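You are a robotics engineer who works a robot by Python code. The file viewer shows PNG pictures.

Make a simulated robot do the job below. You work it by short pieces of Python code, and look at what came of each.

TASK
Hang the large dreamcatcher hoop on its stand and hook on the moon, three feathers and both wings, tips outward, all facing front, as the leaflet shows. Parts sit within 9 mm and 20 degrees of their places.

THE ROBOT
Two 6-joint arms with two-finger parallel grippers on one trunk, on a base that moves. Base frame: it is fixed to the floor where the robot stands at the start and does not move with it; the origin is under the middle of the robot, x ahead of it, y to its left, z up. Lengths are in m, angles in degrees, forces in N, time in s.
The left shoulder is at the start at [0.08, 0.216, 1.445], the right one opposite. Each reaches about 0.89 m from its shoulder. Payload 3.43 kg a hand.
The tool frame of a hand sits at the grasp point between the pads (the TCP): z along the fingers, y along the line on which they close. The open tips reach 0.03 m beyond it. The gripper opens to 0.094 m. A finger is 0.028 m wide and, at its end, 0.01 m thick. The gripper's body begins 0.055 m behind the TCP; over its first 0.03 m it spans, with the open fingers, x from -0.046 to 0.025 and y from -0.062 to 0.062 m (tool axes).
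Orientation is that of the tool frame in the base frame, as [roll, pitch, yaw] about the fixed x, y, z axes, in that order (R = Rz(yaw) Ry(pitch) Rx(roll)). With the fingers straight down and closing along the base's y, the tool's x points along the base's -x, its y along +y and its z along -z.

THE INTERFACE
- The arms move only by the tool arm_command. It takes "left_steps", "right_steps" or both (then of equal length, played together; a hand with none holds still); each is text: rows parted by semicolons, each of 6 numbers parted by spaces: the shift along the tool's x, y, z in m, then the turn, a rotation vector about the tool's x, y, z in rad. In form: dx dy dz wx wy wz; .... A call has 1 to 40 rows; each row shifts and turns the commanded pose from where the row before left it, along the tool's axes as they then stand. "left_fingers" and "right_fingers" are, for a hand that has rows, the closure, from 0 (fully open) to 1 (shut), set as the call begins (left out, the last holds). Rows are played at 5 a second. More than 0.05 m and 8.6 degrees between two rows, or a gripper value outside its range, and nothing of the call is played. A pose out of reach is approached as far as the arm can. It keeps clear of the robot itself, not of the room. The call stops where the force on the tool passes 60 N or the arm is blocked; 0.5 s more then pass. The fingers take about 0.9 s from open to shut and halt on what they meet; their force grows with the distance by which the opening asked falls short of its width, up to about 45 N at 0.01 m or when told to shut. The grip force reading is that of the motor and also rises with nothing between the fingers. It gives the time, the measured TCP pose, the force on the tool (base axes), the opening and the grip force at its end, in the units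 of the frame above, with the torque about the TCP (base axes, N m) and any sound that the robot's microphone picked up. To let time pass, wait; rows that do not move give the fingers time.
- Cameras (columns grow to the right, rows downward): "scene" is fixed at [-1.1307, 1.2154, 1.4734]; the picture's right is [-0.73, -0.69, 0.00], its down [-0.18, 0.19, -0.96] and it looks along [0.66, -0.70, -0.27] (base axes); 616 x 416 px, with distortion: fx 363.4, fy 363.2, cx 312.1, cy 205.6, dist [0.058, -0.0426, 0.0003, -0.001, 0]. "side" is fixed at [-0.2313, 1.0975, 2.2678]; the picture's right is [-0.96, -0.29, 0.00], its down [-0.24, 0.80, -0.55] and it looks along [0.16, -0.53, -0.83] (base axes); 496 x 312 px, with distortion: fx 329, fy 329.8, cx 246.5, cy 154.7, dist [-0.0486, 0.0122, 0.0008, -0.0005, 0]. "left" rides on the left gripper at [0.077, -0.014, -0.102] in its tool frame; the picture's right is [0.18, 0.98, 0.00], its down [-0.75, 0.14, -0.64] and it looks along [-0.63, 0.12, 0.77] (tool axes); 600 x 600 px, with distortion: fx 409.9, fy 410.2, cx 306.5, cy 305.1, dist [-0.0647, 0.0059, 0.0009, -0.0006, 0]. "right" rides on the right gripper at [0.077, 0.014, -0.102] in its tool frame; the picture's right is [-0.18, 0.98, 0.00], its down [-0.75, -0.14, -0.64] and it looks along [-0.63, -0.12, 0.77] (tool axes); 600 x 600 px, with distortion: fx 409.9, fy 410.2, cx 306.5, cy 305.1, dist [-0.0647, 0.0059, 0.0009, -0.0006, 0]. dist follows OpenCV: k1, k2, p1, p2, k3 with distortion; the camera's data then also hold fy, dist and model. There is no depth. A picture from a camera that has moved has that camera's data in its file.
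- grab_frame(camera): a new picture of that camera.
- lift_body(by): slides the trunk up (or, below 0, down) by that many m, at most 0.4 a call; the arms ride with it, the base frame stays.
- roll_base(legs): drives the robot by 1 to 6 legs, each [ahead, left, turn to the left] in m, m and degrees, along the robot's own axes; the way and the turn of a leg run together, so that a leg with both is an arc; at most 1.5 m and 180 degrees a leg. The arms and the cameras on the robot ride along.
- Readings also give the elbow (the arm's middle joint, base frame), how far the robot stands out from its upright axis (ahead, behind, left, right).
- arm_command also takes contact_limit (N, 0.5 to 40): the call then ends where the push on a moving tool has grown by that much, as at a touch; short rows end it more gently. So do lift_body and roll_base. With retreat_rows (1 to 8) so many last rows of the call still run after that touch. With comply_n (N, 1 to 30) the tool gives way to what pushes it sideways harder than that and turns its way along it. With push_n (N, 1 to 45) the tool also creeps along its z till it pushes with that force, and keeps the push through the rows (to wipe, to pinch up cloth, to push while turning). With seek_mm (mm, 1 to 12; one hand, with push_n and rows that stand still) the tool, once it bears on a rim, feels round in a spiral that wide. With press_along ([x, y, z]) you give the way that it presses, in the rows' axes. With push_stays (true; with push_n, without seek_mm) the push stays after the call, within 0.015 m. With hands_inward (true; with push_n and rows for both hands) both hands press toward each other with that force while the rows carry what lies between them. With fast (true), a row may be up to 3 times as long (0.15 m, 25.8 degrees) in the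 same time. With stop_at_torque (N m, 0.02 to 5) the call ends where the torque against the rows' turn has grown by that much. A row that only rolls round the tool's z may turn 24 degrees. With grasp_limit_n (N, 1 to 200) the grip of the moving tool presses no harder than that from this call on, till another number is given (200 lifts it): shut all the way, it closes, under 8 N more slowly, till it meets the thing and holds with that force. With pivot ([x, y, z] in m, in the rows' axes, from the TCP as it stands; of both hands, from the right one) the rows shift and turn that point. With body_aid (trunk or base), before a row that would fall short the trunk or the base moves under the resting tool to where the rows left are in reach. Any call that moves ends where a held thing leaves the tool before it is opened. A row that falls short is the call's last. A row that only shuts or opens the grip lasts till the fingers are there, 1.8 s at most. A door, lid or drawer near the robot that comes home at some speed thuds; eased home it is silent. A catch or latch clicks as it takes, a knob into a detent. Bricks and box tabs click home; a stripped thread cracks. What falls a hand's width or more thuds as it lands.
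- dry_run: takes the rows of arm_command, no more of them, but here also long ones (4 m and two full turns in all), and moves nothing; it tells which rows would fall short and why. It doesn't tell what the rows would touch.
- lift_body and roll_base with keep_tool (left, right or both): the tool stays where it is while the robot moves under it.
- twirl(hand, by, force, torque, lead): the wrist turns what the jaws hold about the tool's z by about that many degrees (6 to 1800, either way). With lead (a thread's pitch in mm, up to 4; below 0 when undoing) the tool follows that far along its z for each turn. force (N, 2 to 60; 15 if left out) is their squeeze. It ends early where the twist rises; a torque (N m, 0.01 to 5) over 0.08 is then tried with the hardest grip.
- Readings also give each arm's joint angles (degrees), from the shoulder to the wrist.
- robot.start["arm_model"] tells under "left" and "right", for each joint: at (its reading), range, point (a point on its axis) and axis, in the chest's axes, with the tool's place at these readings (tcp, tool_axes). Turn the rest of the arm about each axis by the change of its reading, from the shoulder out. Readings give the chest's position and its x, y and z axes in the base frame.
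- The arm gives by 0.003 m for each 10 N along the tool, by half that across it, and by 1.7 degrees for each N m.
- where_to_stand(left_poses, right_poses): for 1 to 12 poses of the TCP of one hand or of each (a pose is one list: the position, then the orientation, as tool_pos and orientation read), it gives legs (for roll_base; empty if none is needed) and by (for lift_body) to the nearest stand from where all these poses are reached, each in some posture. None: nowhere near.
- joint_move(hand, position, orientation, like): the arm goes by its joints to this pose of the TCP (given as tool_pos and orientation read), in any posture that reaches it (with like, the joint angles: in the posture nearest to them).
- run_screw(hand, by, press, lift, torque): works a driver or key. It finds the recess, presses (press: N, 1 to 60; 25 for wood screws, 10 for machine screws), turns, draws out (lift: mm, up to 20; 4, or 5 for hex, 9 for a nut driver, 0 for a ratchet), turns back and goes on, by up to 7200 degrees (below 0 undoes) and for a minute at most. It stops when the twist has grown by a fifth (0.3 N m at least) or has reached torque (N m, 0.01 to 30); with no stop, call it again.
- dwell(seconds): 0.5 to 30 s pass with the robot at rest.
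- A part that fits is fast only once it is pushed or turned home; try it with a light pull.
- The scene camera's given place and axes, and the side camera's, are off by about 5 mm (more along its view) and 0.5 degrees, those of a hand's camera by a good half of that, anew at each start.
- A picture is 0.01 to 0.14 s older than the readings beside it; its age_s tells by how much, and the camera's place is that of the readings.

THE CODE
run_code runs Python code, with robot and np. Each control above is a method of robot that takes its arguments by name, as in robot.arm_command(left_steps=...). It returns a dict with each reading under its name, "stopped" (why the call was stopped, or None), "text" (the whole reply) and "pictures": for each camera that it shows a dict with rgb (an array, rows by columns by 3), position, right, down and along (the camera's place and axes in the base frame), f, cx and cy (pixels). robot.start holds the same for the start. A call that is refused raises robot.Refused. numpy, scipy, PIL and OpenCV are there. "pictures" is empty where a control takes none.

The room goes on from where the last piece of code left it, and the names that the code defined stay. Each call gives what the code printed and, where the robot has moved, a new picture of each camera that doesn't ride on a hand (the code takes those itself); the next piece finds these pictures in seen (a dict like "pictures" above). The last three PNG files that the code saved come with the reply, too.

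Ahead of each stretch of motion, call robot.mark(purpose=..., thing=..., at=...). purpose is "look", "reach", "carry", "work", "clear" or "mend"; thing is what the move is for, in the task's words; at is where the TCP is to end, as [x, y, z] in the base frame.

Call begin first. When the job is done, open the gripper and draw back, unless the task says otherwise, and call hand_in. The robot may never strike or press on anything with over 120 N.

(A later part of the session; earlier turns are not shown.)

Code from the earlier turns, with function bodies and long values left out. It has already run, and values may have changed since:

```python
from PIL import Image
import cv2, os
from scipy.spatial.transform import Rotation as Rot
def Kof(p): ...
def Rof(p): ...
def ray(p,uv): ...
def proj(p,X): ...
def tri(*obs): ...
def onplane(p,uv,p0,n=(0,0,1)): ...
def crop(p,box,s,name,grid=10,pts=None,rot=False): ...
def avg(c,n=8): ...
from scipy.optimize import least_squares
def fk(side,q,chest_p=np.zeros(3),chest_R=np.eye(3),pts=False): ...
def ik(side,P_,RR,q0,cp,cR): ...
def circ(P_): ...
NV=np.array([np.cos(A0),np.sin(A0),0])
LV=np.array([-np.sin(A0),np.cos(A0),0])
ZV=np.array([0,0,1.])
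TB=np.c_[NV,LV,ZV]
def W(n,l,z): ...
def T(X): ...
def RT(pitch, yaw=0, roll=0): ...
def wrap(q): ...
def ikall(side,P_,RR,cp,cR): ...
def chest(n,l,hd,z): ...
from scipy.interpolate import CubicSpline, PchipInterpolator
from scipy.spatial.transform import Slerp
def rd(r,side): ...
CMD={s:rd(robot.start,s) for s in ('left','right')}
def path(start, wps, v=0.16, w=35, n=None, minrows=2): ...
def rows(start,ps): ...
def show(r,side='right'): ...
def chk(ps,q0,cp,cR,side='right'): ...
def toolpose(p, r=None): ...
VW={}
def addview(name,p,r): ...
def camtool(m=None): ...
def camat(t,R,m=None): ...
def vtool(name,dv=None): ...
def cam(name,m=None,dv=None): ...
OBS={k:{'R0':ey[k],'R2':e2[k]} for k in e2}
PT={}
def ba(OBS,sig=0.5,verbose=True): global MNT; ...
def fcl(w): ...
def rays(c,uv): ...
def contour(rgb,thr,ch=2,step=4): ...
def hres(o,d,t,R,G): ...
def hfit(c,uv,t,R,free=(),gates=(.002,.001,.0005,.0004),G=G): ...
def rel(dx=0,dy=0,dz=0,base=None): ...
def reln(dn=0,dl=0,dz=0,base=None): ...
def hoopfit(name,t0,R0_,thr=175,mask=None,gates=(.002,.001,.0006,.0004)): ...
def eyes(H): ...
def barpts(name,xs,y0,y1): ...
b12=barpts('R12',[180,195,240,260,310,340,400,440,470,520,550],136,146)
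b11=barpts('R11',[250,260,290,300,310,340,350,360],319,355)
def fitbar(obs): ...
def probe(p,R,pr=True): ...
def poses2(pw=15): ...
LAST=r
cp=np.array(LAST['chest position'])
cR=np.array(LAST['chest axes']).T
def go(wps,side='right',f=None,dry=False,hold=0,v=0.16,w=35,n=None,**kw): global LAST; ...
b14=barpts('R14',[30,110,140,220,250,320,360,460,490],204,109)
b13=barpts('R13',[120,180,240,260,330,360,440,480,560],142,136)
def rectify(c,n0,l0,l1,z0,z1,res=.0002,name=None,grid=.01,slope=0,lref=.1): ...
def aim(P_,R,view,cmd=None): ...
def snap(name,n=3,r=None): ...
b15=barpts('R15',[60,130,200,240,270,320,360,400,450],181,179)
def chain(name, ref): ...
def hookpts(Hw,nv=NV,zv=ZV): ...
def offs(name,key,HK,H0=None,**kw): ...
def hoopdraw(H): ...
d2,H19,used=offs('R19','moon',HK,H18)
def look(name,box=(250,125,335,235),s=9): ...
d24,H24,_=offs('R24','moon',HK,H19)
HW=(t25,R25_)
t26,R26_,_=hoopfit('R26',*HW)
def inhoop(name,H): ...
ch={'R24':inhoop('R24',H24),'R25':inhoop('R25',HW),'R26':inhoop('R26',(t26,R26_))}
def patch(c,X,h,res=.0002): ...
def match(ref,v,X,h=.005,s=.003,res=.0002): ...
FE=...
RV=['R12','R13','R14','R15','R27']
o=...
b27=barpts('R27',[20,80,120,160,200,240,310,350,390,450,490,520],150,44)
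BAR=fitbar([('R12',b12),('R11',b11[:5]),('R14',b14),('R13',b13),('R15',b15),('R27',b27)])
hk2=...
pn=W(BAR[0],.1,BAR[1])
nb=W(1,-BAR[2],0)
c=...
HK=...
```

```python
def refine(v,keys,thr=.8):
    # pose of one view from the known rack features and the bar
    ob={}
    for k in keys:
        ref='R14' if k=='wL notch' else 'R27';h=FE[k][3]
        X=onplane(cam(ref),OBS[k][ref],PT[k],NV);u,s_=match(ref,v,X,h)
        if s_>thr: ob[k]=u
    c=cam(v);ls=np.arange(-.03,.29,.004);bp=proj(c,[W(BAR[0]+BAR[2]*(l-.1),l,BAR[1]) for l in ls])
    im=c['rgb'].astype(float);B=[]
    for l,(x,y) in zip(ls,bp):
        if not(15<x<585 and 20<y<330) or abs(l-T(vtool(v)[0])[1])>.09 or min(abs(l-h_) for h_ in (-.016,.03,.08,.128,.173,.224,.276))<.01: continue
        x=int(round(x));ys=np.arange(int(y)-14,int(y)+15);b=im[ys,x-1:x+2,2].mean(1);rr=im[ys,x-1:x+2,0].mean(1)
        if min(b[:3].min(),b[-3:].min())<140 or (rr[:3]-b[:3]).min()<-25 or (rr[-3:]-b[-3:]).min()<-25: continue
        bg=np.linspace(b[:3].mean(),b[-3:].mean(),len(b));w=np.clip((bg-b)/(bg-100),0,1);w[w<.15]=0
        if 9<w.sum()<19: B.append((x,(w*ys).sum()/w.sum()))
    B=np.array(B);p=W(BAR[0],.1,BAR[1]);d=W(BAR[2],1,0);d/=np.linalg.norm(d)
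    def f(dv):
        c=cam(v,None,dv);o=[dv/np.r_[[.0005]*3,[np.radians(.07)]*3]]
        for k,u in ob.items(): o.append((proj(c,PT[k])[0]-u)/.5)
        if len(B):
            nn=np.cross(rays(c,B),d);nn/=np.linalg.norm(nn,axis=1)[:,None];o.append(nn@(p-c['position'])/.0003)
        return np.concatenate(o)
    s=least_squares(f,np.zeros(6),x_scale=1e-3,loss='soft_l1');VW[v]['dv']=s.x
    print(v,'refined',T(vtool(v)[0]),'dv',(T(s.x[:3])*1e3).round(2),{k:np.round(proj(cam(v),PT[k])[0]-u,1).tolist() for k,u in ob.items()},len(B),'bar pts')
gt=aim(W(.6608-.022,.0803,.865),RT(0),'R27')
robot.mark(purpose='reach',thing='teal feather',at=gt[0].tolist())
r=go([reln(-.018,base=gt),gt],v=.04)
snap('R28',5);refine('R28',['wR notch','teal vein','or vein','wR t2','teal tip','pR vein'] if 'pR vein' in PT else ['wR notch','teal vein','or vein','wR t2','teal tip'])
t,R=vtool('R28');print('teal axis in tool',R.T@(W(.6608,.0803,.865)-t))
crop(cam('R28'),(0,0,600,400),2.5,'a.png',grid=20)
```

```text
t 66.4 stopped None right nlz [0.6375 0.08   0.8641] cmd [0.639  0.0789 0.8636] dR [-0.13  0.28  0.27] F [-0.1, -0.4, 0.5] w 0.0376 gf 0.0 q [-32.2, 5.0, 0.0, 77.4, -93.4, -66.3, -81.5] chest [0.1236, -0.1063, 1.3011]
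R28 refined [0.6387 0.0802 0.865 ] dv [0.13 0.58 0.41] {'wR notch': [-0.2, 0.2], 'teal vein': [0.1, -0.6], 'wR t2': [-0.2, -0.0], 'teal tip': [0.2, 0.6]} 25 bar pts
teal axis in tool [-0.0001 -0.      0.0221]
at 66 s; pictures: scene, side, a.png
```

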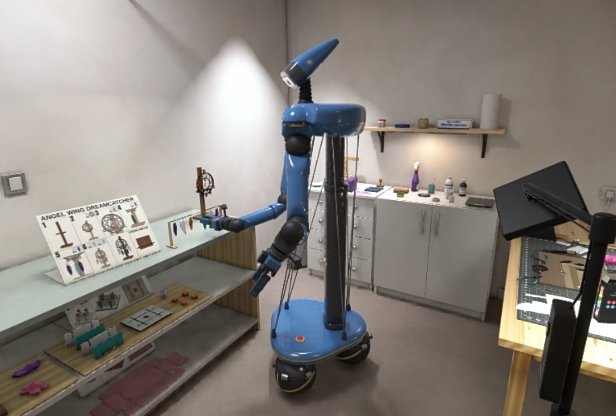

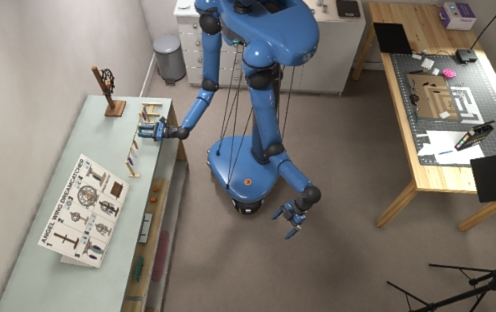

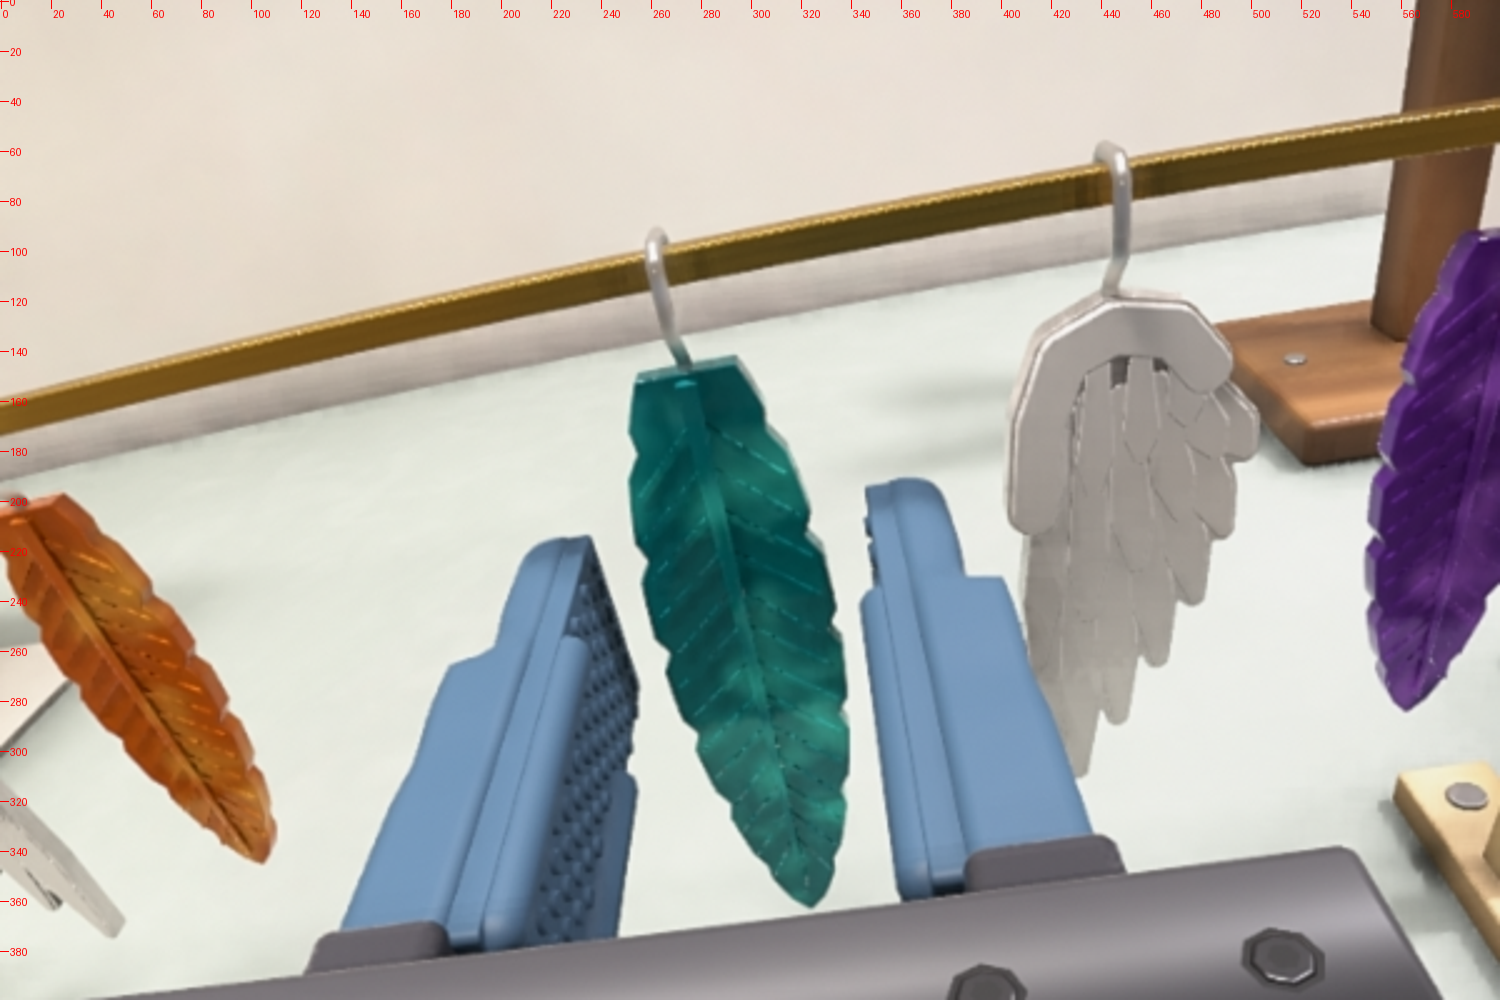

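```python
PROF=np.array([(0,-12),(0,-10.8),(-4.8,-6.7),(-4.8,1),(-3,3.1),(3,3.1),(4.8,1),(4.8,-1.2)])*1e-3
def barpt(l): return W(BAR[0]+BAR[2]*(l-.1),l,BAR[1])
def side_by_side(items,box,s,name='a.png',gamma=1):
    ims=[]
    for v,pts in items:
        im=VW[v]['rgb']
        if gamma!=1: im=np.clip(255*(im/255.)**gamma,0,255).astype(np.uint8)
        ims.append(crop(im,box,s,None,grid=10,pts=pts))
    o=Image.new('RGB',(sum(i.size[0] for i in ims),ims[0].size[1]));x=0
    for i in ims: o.paste(i,(x,0));x+=i.size[0]
    o.save(name)
r=go([CMD['right']],f=1.0,n=1,grasp_limit_n=10)
snap('R29',6);refine('R29',['wR notch','wR t2'])
robot.mark(purpose='carry',thing='teal feather',at=W(.836,-.138,.871).tolist())
r=go([reln(0,0,.0055)],v=.02)
snap('R30',6);refine('R30',['wR notch','wR t2'])
pp=proj(cam('R29'),hookpts(barpt(.0801)))
side_by_side([('R28',None),('R29',pp),('R30',None)],(240,80,300,165),10)
crop(cam('R30'),(0,0,600,400),2,'b.png',grid=20)
```

```text
t 67.8 stopped None right nlz [0.637  0.0798 0.8642] cmd [0.639  0.0789 0.8636] dR [-0.03  0.27  0.13] F [0.7, 0.1, 0.6] w 0.0255 gf 10.7 q [-32.2, 4.9, 0.0, 77.5, -93.4, -66.3, -81.7] chest [0.1235, -0.1063, 1.3011]
R29 refined [0.6382 0.0801 0.8651] dv [0.15 0.63 0.37] {'wR notch': [-0.1, 0.1], 'wR t2': [-0.0, 0.0]} 25 bar pts
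t 68.9 stopped None right nlz [0.6389 0.0804 0.8689] cmd [0.639  0.0789 0.8691] dR [-0.03  0.2   0.2 ] F [0.6, -0.7, 0.4] w 0.0255 gf 10.7 q [-32.2, 4.8, 0.0, 78.6, -92.9, -66.3, -82.8] chest [0.1236, -0.1063, 1.3011]
R30 refined [0.6387 0.0803 0.8696] dv [-0.08  0.15  0.73] {'wR notch': [-0.1, -0.0], 'wR t2': [0.0, 0.3]} 5 bar pts
at 69 s; pictures: scene, side, a.png, b.png
```

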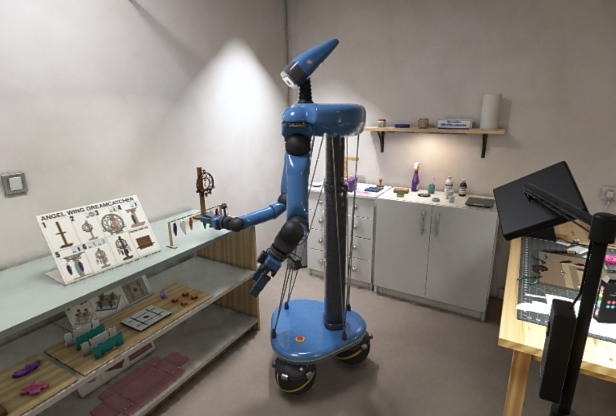

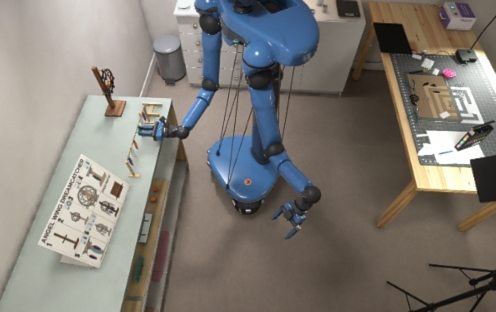

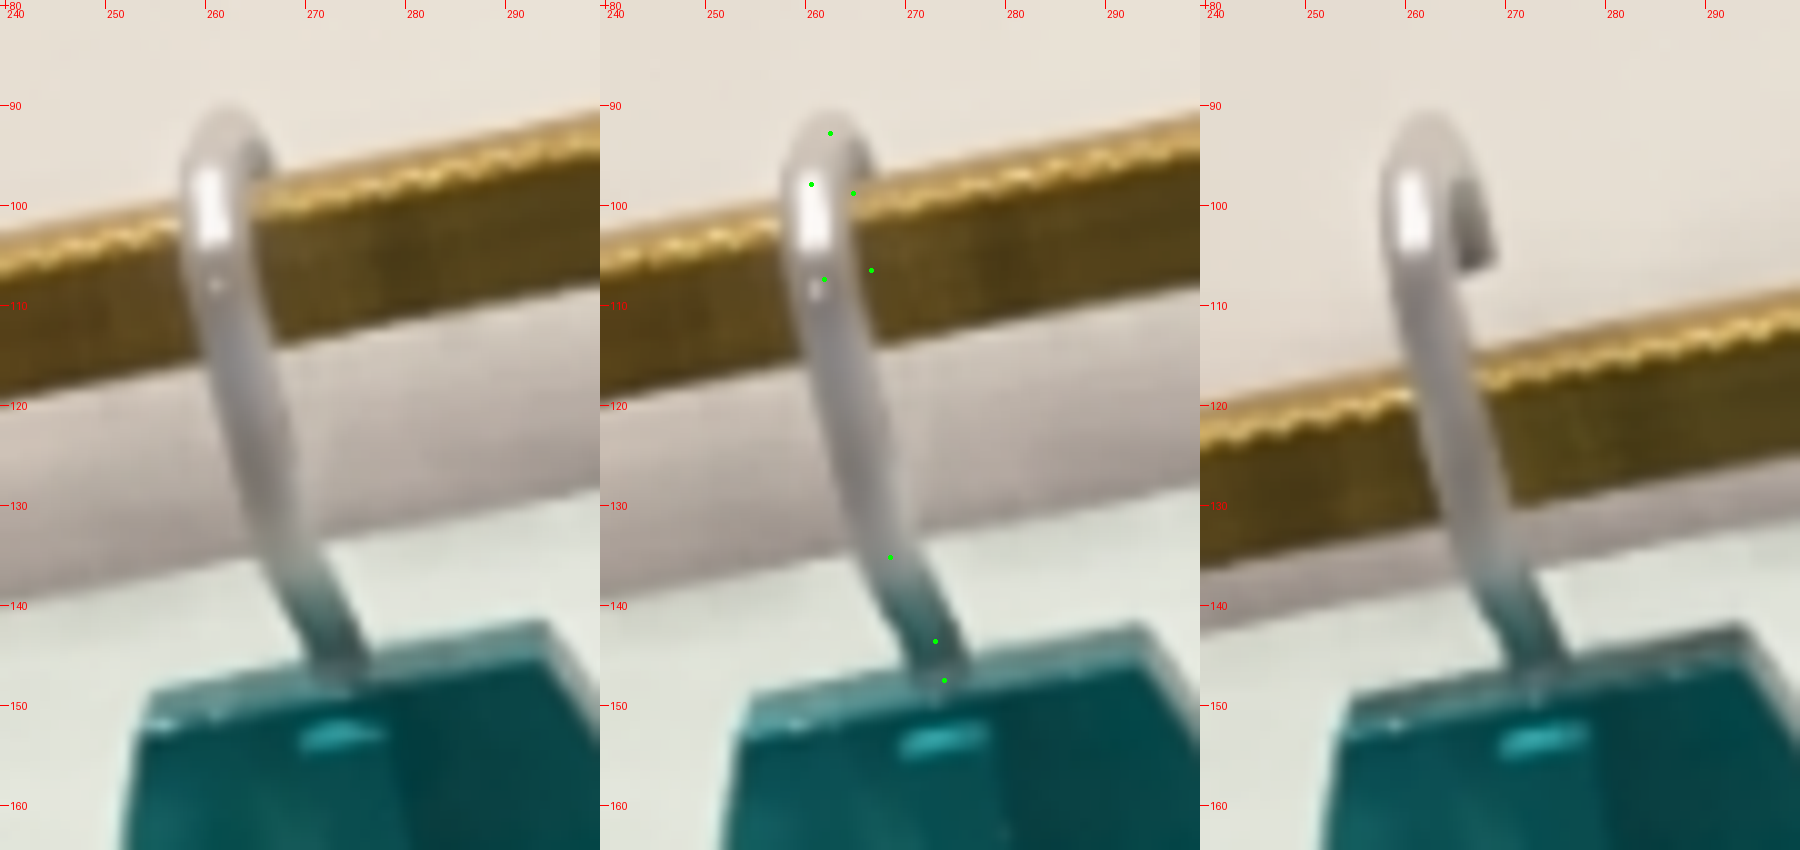

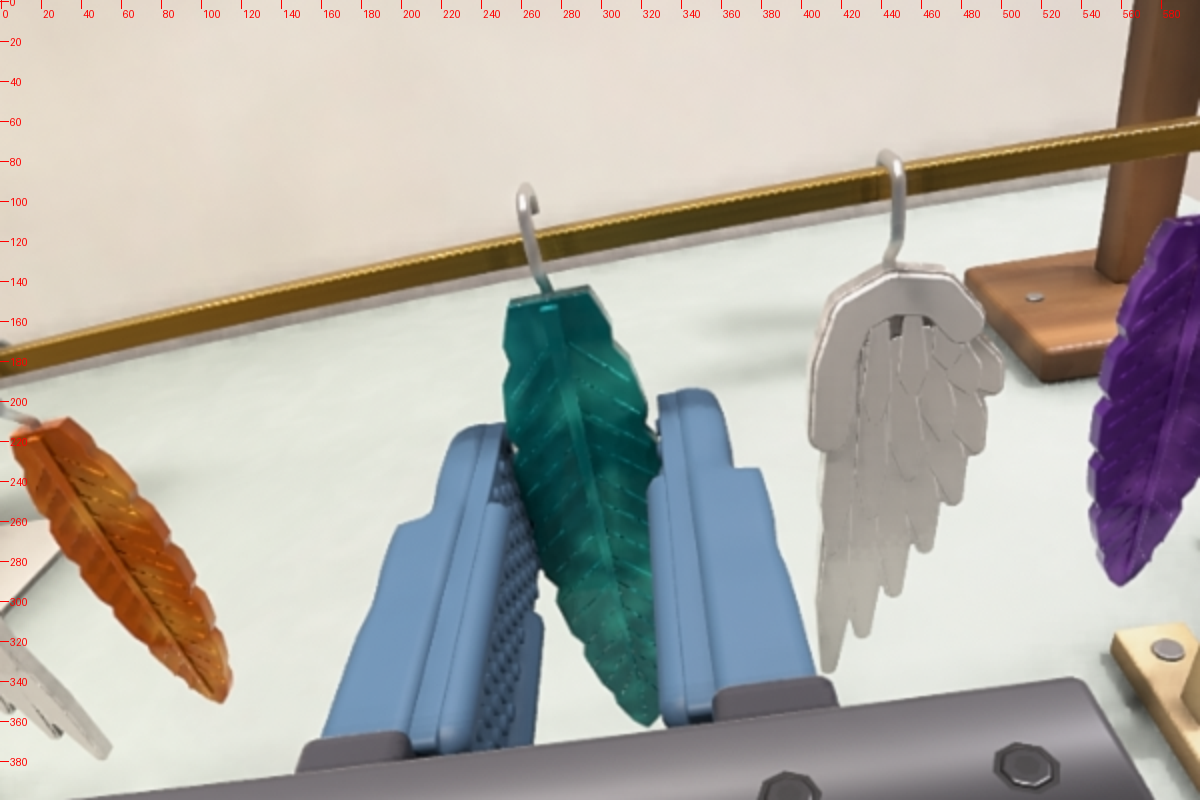

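```python
t,R=vtool('R29');HK=R.T@(barpt(.0802)-t);print(HK)
HW=hoopfit('R25',*HW)[:2];H26=hoopfit('R26',*HW)[:2]
HW=((HW[0]+H26[0])/2,Rot.from_matrix([HW[1],H26[1]]).mean().as_matrix())
E=eyes(HW)['e3'];print(T(E))
pre=aim(E+W(-.025,0,-.0007)-RT(0)@HK,RT(0),'R30');print(T(pre[0]))
R_=pre[1]
wps=[reln(-.012,0,.001),reln(-.03,-.003,.003),(W(.596,.0,.885),R_),(W(.61,-.11,.89),R_),(W(.68,-.146,.888),R_),reln(-.035,-.001,.001,base=pre),pre]
ps=go(wps,dry=True,v=.14)
print(chk(ps,LAST['right_joint angles'],cp,cR)[::3].round())
```

```text
[ 0.0482 -0.      0.0226]
R25 hoop [ 0.8584 -0.1378  1.0049] rot [-0.37  0.26  0.04] sd 0.144 [  0   0   4  12  44  68   3   5   0  13   0   4  44  58 497 447 253]
R26 hoop [ 0.8587 -0.1379  1.005 ] rot [-0.34  0.05 -0.02] sd 0.172 [  0   0  16  34  38  55  34  46   0  18  19   6  40  66 327 252 226]
[ 0.8588 -0.1379  0.9271]
[ 0.8116 -0.1394  0.8777]
18 rows every row is in reach
[[-33.   4.  79. -93. -67. -83.   0.]
 [-36.  -5.  92. -91. -70. -87.   0.]
 [-28. -18. 105. -92. -62. -86.   0.]
 [-13. -24. 109. -95. -47. -83.   0.]
 [  5. -16. 103. -96. -30. -84.   0.]
 [ 11.  -4.  91. -98. -23. -81.   0.]]
at 69 s; pictures: scene, side
```

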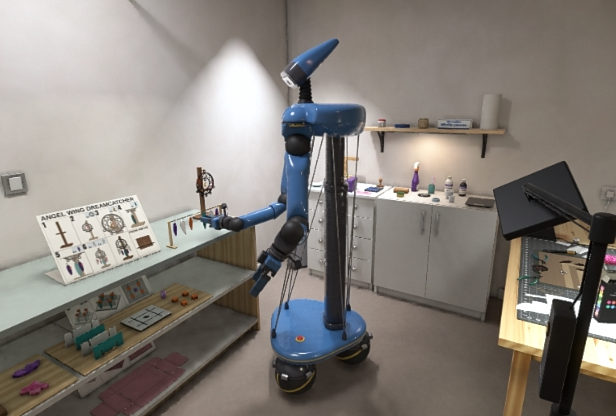

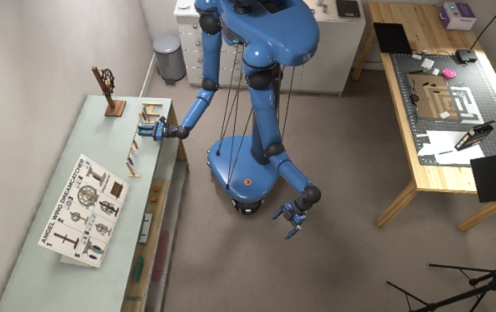

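```python
def path(start,wps,v=0.16,w=35,n=None,minrows=2):
    Ps=np.array([start[0]]+[x[0] for x in wps]);Rs=Rot.from_matrix([start[1]]+[x[1] for x in wps])
    vs=np.array([x[2] if len(x)>2 else v for x in wps])
    d=np.linalg.norm(np.diff(Ps,axis=0),axis=1); a=np.degrees((Rs[:-1].inv()*Rs[1:]).magnitude())
    t=np.r_[0,np.cumsum(np.maximum(np.maximum(d/vs,a/w),1e-3))]
    sp=PchipInterpolator(t,T(Ps)); sl=Slerp(t,Rs)
    N=n or max(minrows,int(np.ceil(t[-1]*5))+2)
    while True:
        k=np.arange(N)+.5; vel=np.minimum(1,np.minimum(k,N-k)/2.0); s=np.minimum(np.cumsum(vel)/vel.sum()*t[-1],t[-1])
        out=[(TB@sp(x),sl(x).as_matrix()) for x in s]
        pr=[start]+out
        if all(np.linalg.norm(b[0]-a_[0])<.049 and np.degrees(Rot.from_matrix(a_[1].T@b[1]).magnitude())<8.5 for a_,b in zip(pr,pr[1:])) or n: return out
        N+=1
def sp(pose,v): return (pose[0],pose[1],v)
def hfit(c,uv,t,R,free=(),gates=(.002,.001,.0005,.0004),G=G,prior=None):
    o=np.array(c['position']);d=rays(c,uv);G=dict(G);R00=R
    for gate in gates:
        r_=hres(o,d,t,R,G);j=np.abs(r_).argmin(0);ok=np.abs(r_).min(0)<gate
        def un(x):
            g=dict(G);g.update({k:G[k]+x[6+i] for i,k in enumerate(free)});return t+x[:3],Rot.from_rotvec(x[3:6]).as_matrix()@R,g
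        def f(x):
            a=un(x);e=hres(o,d[ok],*a)[j[ok],np.arange(ok.sum())]*1e3
            if prior is None: return e
            return np.r_[e,np.tile(np.degrees(Rot.from_matrix(R00.T@a[1]).as_rotvec())/np.array(prior)*.1,25)]
        s=least_squares(f,np.zeros(6+len(free)),x_scale=1e-3,loss='cauchy',f_scale=gate*300);t,R,G=un(s.x)
    return t,R,G,uv[ok],np.std(s.fun),np.bincount(j[ok],minlength=17)
def hoopfit(name,t0,R0_,thr=175,mask=None,gates=(.002,.001,.0006,.0004),prior=None):
    c=cam(name);uv=contour(c['rgb'],thr,2);uv=uv[uv[:,1]<385-uv[:,0]*.1]
    if mask is not None: uv=uv[mask(uv)]
    t,R,_,used,sd,cnt=hfit(c,uv,t0,R0_,gates=gates,prior=prior)
    print(name,'hoop',T(t),'rot',np.degrees(Rot.from_matrix(RT(0).T@R).as_rotvec()).round(2),'sd',round(sd,3),cnt)
    return t,R,used
wps[0]=sp(wps[0],.025);wps[1]=sp(wps[1],.07);wps[-1]=sp(wps[-1],.08)
r=go(wps,v=.14)
snap('R31',6)
d,H31,used=offs('R31','e3',HK,HW,prior=(.4,.3,.5))
c=cam('R31');t,R=vtool('R31')
crop(c,(0,0,600,400),2.5,'b.png',grid=20,pts=used[::2])
side_by_side([('R31',None),('R31',np.vstack([proj(c,hoopdraw(H31)),proj(c,hookpts(t+R@HK))]))],(230,50,310,160),9,gamma=.7)
```

```text
t 73.3 stopped None right nlz [ 0.8104 -0.1382  0.8788] cmd [ 0.8116 -0.1394  0.8777] dR [-0.06 -0.06  0.17] F [1.2, 0.6, -0.7] w 0.0255 gf 11.0 q [12.5, -0.4, 0.0, 86.4, -99.6, -22.2, -79.7] chest [0.1236, -0.1063, 1.3011]
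R31 hoop [ 0.8581 -0.1364  1.005 ] rot [-0.79  0.21 -0.06] sd 0.122 [  0   0   0   0   0   0  95 138   5  50  82 122  35  61 209 123   0]
eyelet [ 0.8584 -0.1365  0.9272] minus hook ref (mm n,l,z) [24.33  1.72  0.13]
at 73 s; pictures: scene, side, b.png, a.png
```

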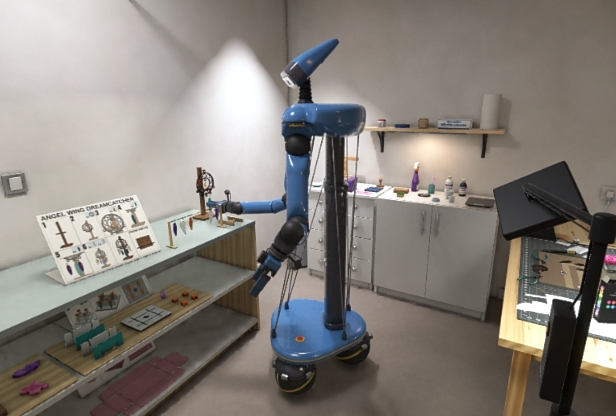

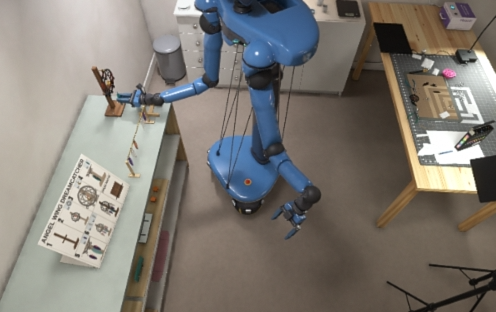

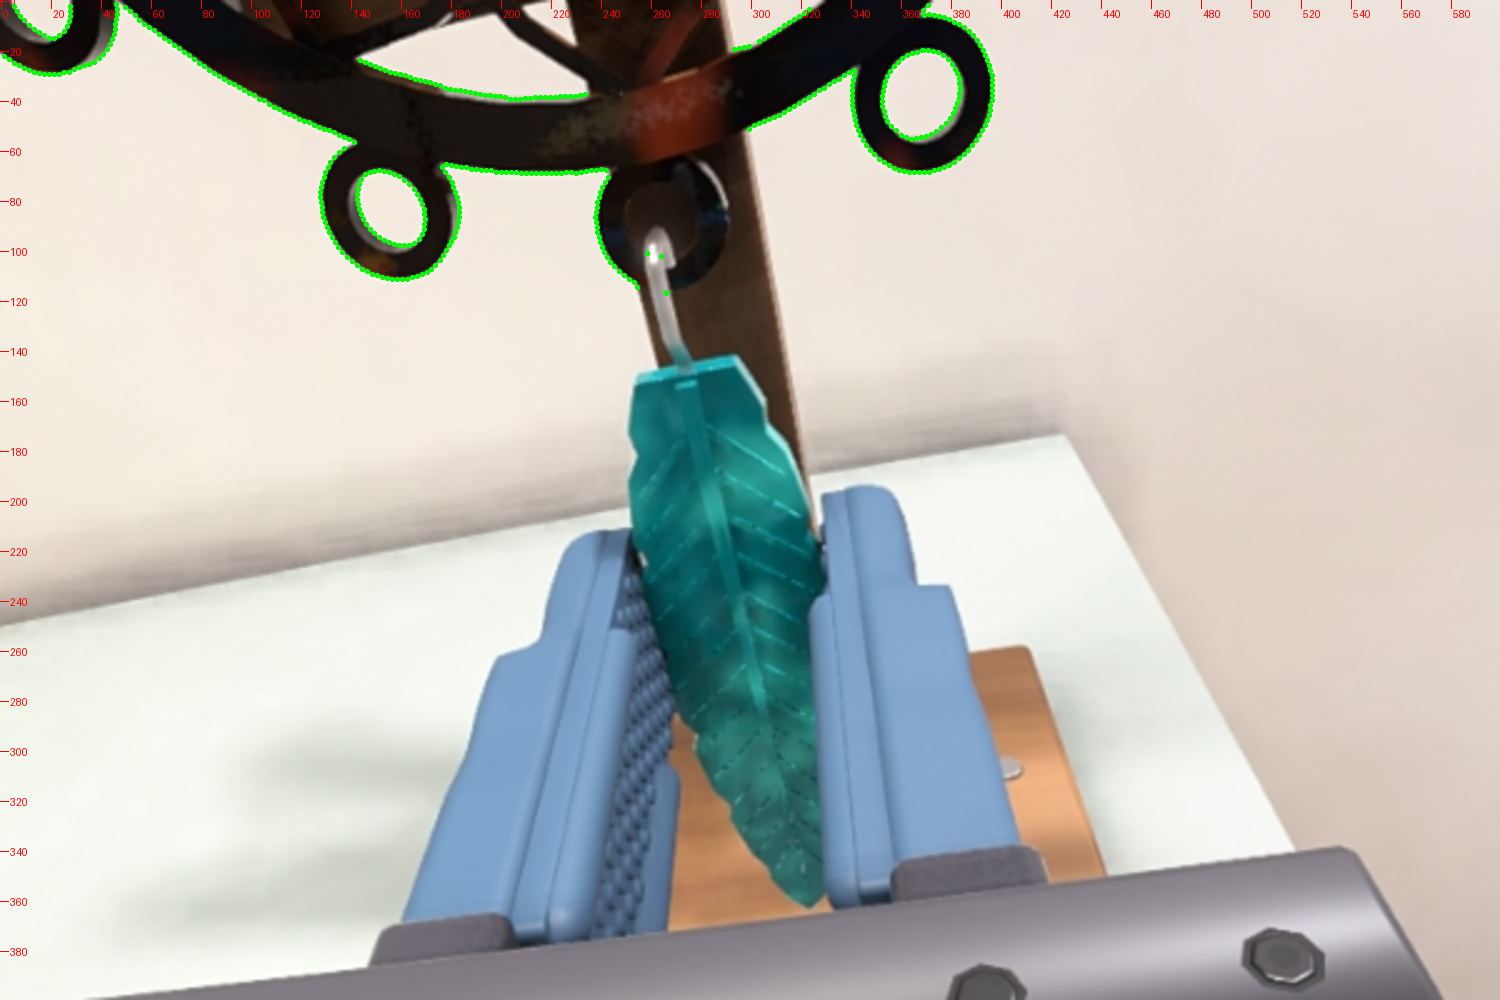

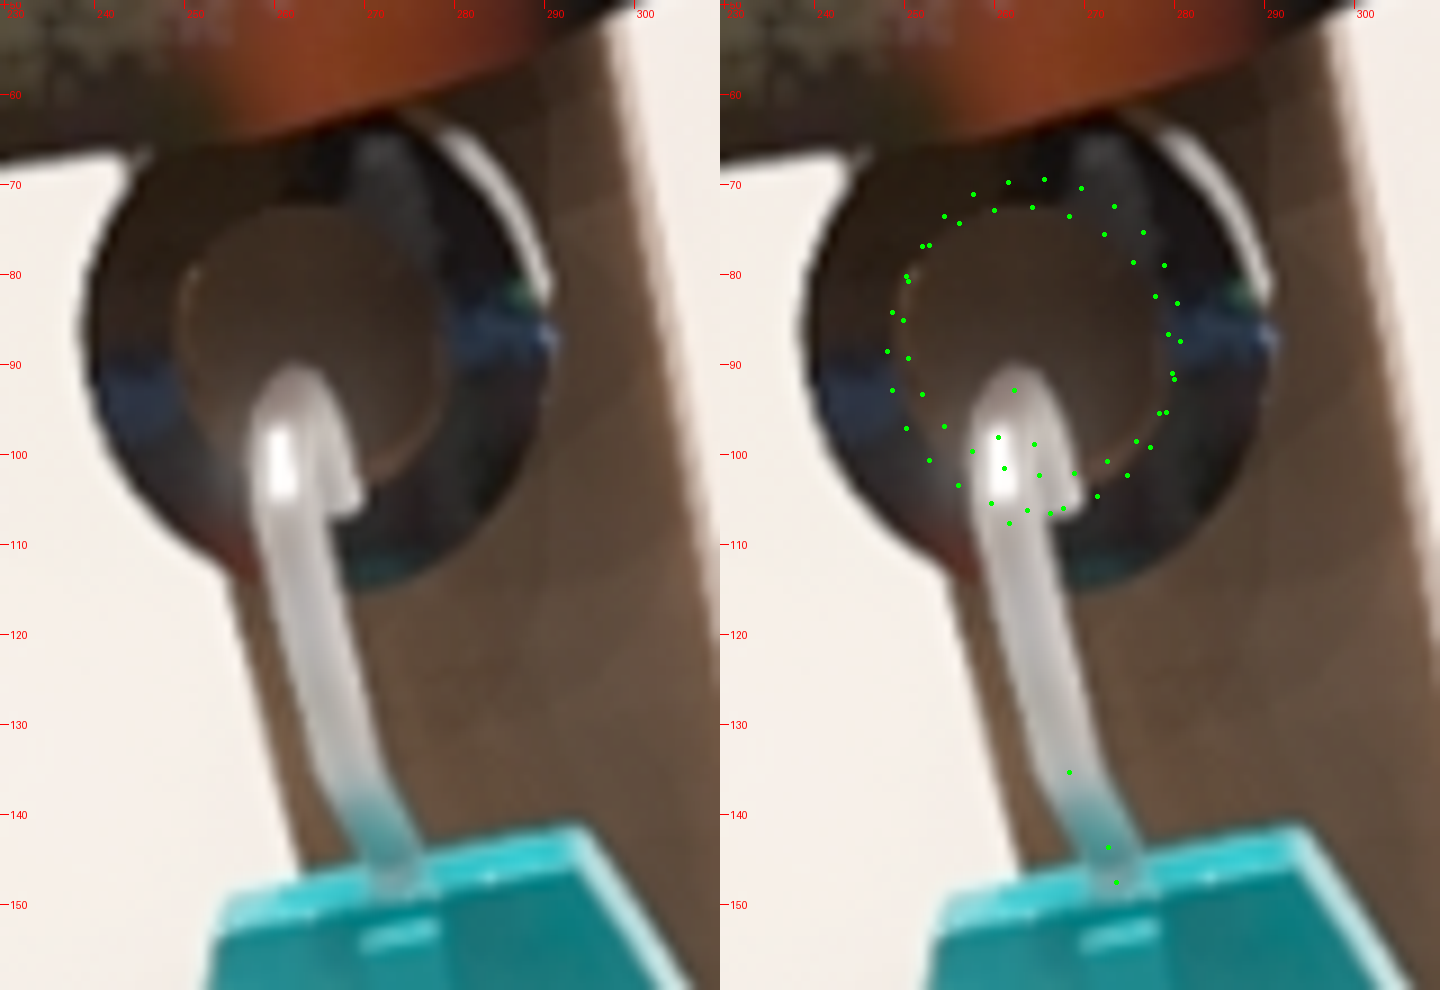

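```python
def thread(d,tn=.0013,tz=.001):
    return go([reln(.009,d[1],d[2]-tz),reln(d[0]-tn,d[1],d[2]-tz)],v=.03)
def check(v,key,H,box,prior=(.4,.3,.5),s=9,n=6):
    snap(v,n);d,Hn,used=offs(v,key,HK,H,prior=prior);c=cam(v);t,R=vtool(v)
    side_by_side([(v,None),(v,np.vstack([proj(c,hoopdraw(Hn)),proj(c,t+HP@R.T)]))],box,s,gamma=.7)
    return d,Hn
t,R=vtool('R29');HP=(hookpts(barpt(.0802))-t)@R
robot.mark(purpose='carry',thing='teal feather',at=reln(d[0]-.0013,d[1],d[2]-.0065)[0].tolist())
r=thread(d)
d,H32=check('R32','e3',H31,(225,55,305,160))
```

```text
t 74.7 stopped None right nlz [ 0.8337 -0.1364  0.8788] cmd [ 0.8346 -0.1377  0.8768] dR [-0.16  0.13  0.23] F [-0.2, 0.2, -0.9] w 0.0255 gf 10.8 q [13.5, 3.2, 0.0, 82.2, -101.5, -21.3, -77.6] chest [0.1237, -0.1063, 1.3011]
R32 hoop [ 0.8574 -0.1375  1.0053] rot [-0.82  0.34 -0.01] sd 0.101 [  0   0   0   0   0   0 109 161   0  56  93 136   0  28 252 119   0]
eyelet [ 0.8579 -0.1375  0.9275] minus hook ref (mm n,l,z) [ 1.49 -0.68  0.37]
at 75 s; pictures: scene, side, a.png
```

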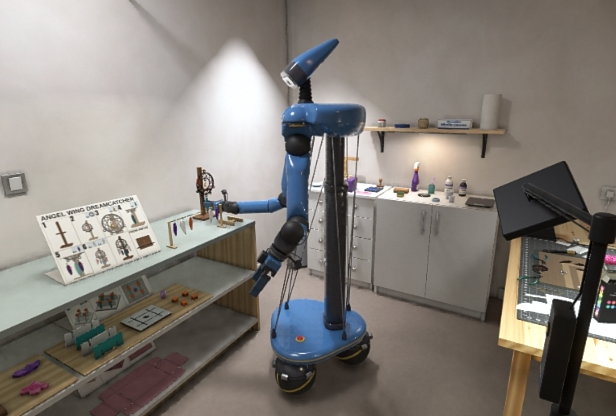

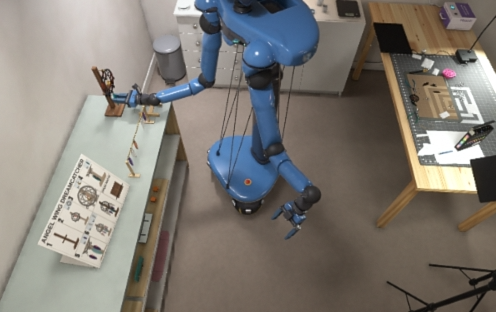

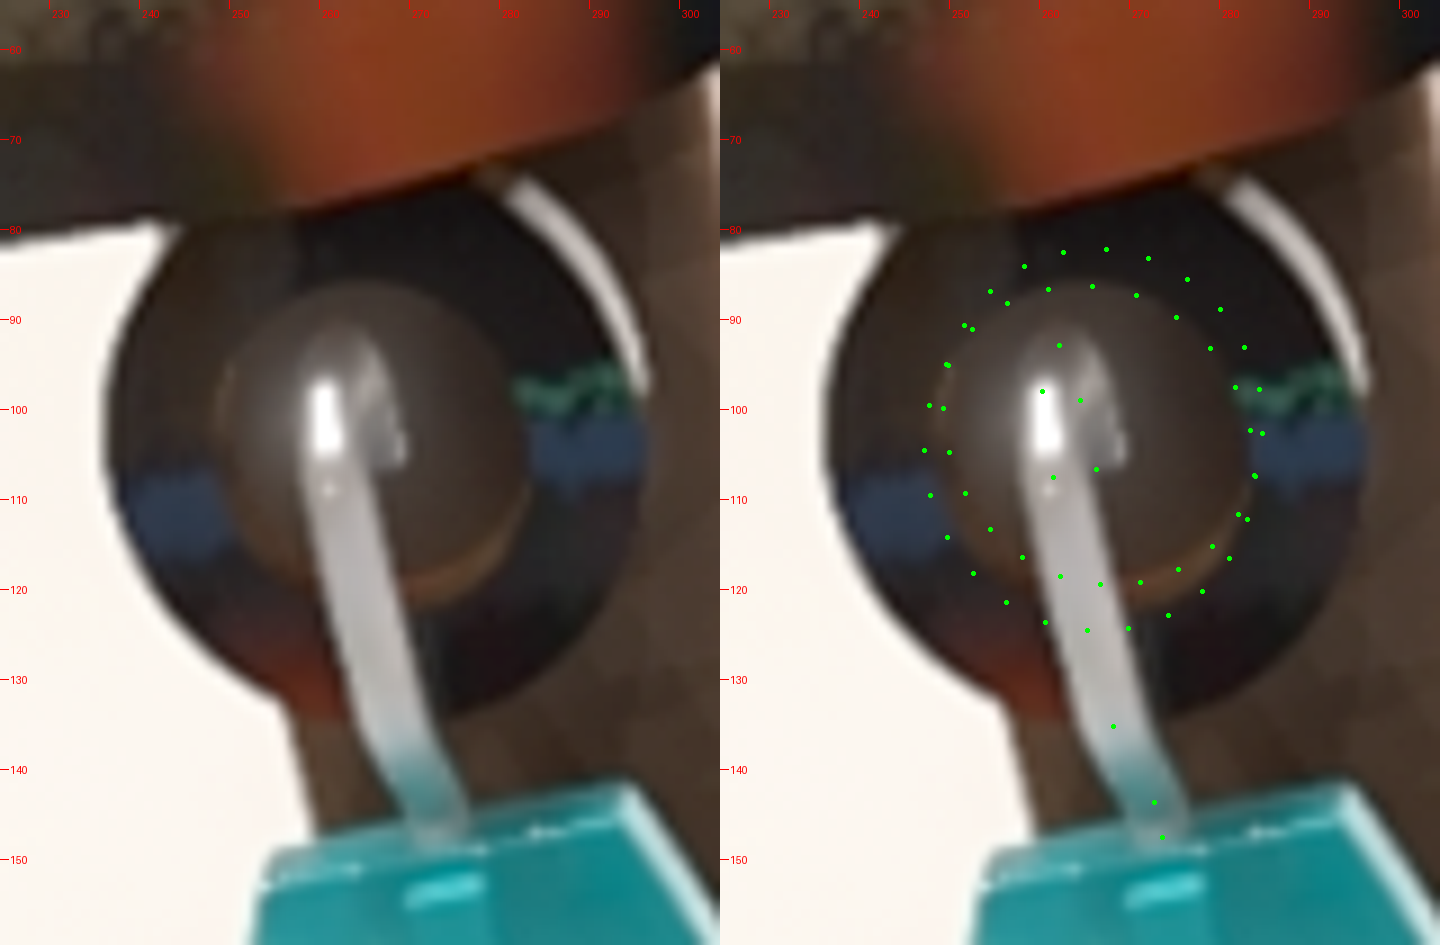

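```python
r=go([reln(0,-.0005,-.0061)],v=.012,contact_limit=2.0)
d,H33=check('R33','e3',H32,(225,45,305,160),n=8)
```

```text
t 75.9 stopped None right nlz [ 0.8331 -0.1376  0.8728] cmd [ 0.8346 -0.1382  0.8707] dR [-0.16  0.05  0.16] F [-0.3, 0.0, -0.6] w 0.0255 gf 10.2 q [13.5, 3.4, 0.0, 80.9, -104.2, -21.5, -74.8] chest [0.1237, -0.1063, 1.3011]
R33 hoop [ 0.8572 -0.138   1.0046] rot [-0.83  0.46  0.02] sd 0.105 [  0   0   0   0   0   0 105 135   5  59  97 148   0   0 221  88   0]
eyelet [ 0.8578 -0.1379  0.9268] minus hook ref (mm n,l,z) [ 1.15 -0.27  6.08]
at 76 s; pictures: scene, side, a.png
```

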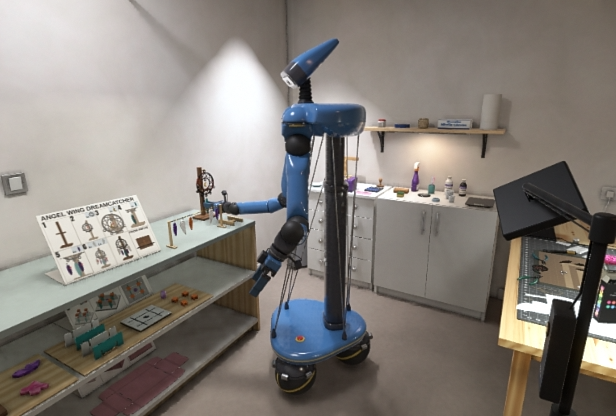

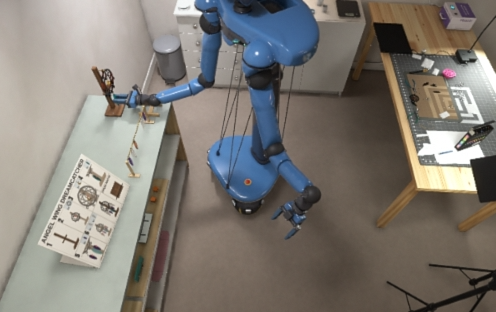

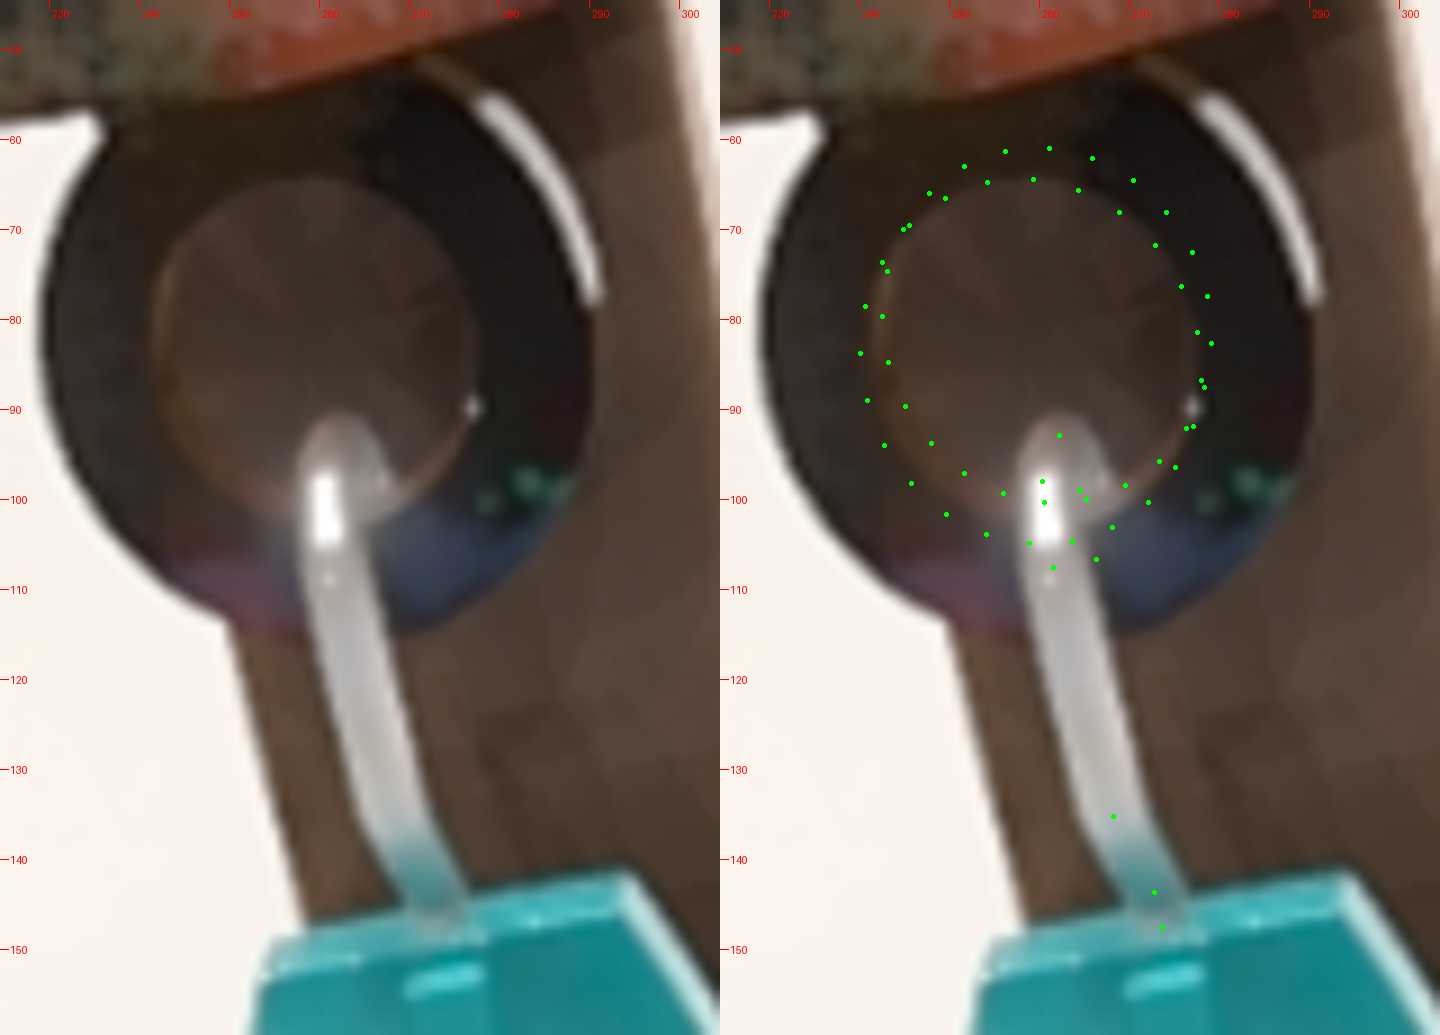

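```python
robot.mark(purpose='clear',thing='teal feather',at=reln(-.05)[0].tolist())
r=go([reln(0,0,-.0004)],f=fcl(.034),n=1)
snap('R34',3)
r=go([sp(reln(-.018),.04),reln(-.06,-.006,.004)],v=.09)
snap('R35',5)
side_by_side([('R34',None),('R35',None)],(120,0,440,380),2.8)
H35=hoopfit('R35',*HW,prior=(.4,.3,.5))
```

```text
t 77.1 stopped None right nlz [ 0.8345 -0.1381  0.871 ] cmd [ 0.8346 -0.1382  0.8703] dR [-0.16  0.05  0.16] F [0.6, -0.1, -0.4] w 0.0339 gf 0.1 q [13.6, 3.4, 0.0, 80.6, -104.9, -21.5, -74.1] chest [0.1237, -0.1063, 1.3011]
t 78.8 stopped None right nlz [ 0.7732 -0.1439  0.8742] cmd [ 0.7746 -0.1442  0.8743] dR [-0.06  0.04  0.17] F [0.4, 0.5, 0.0] w 0.0339 gf 0.1 q [10.8, -6.0, 0.0, 91.6, -99.5, -23.9, -79.6] chest [0.1235, -0.1064, 1.3011]
R35 hoop [ 0.8576 -0.137   1.0044] rot [-0.63  0.2   0.06] sd 0.119 [  0   0   0   0   0   0  74  93   6  39  70 104   0  35 147  66   0]
at 79 s; pictures: scene, side, a.png
```

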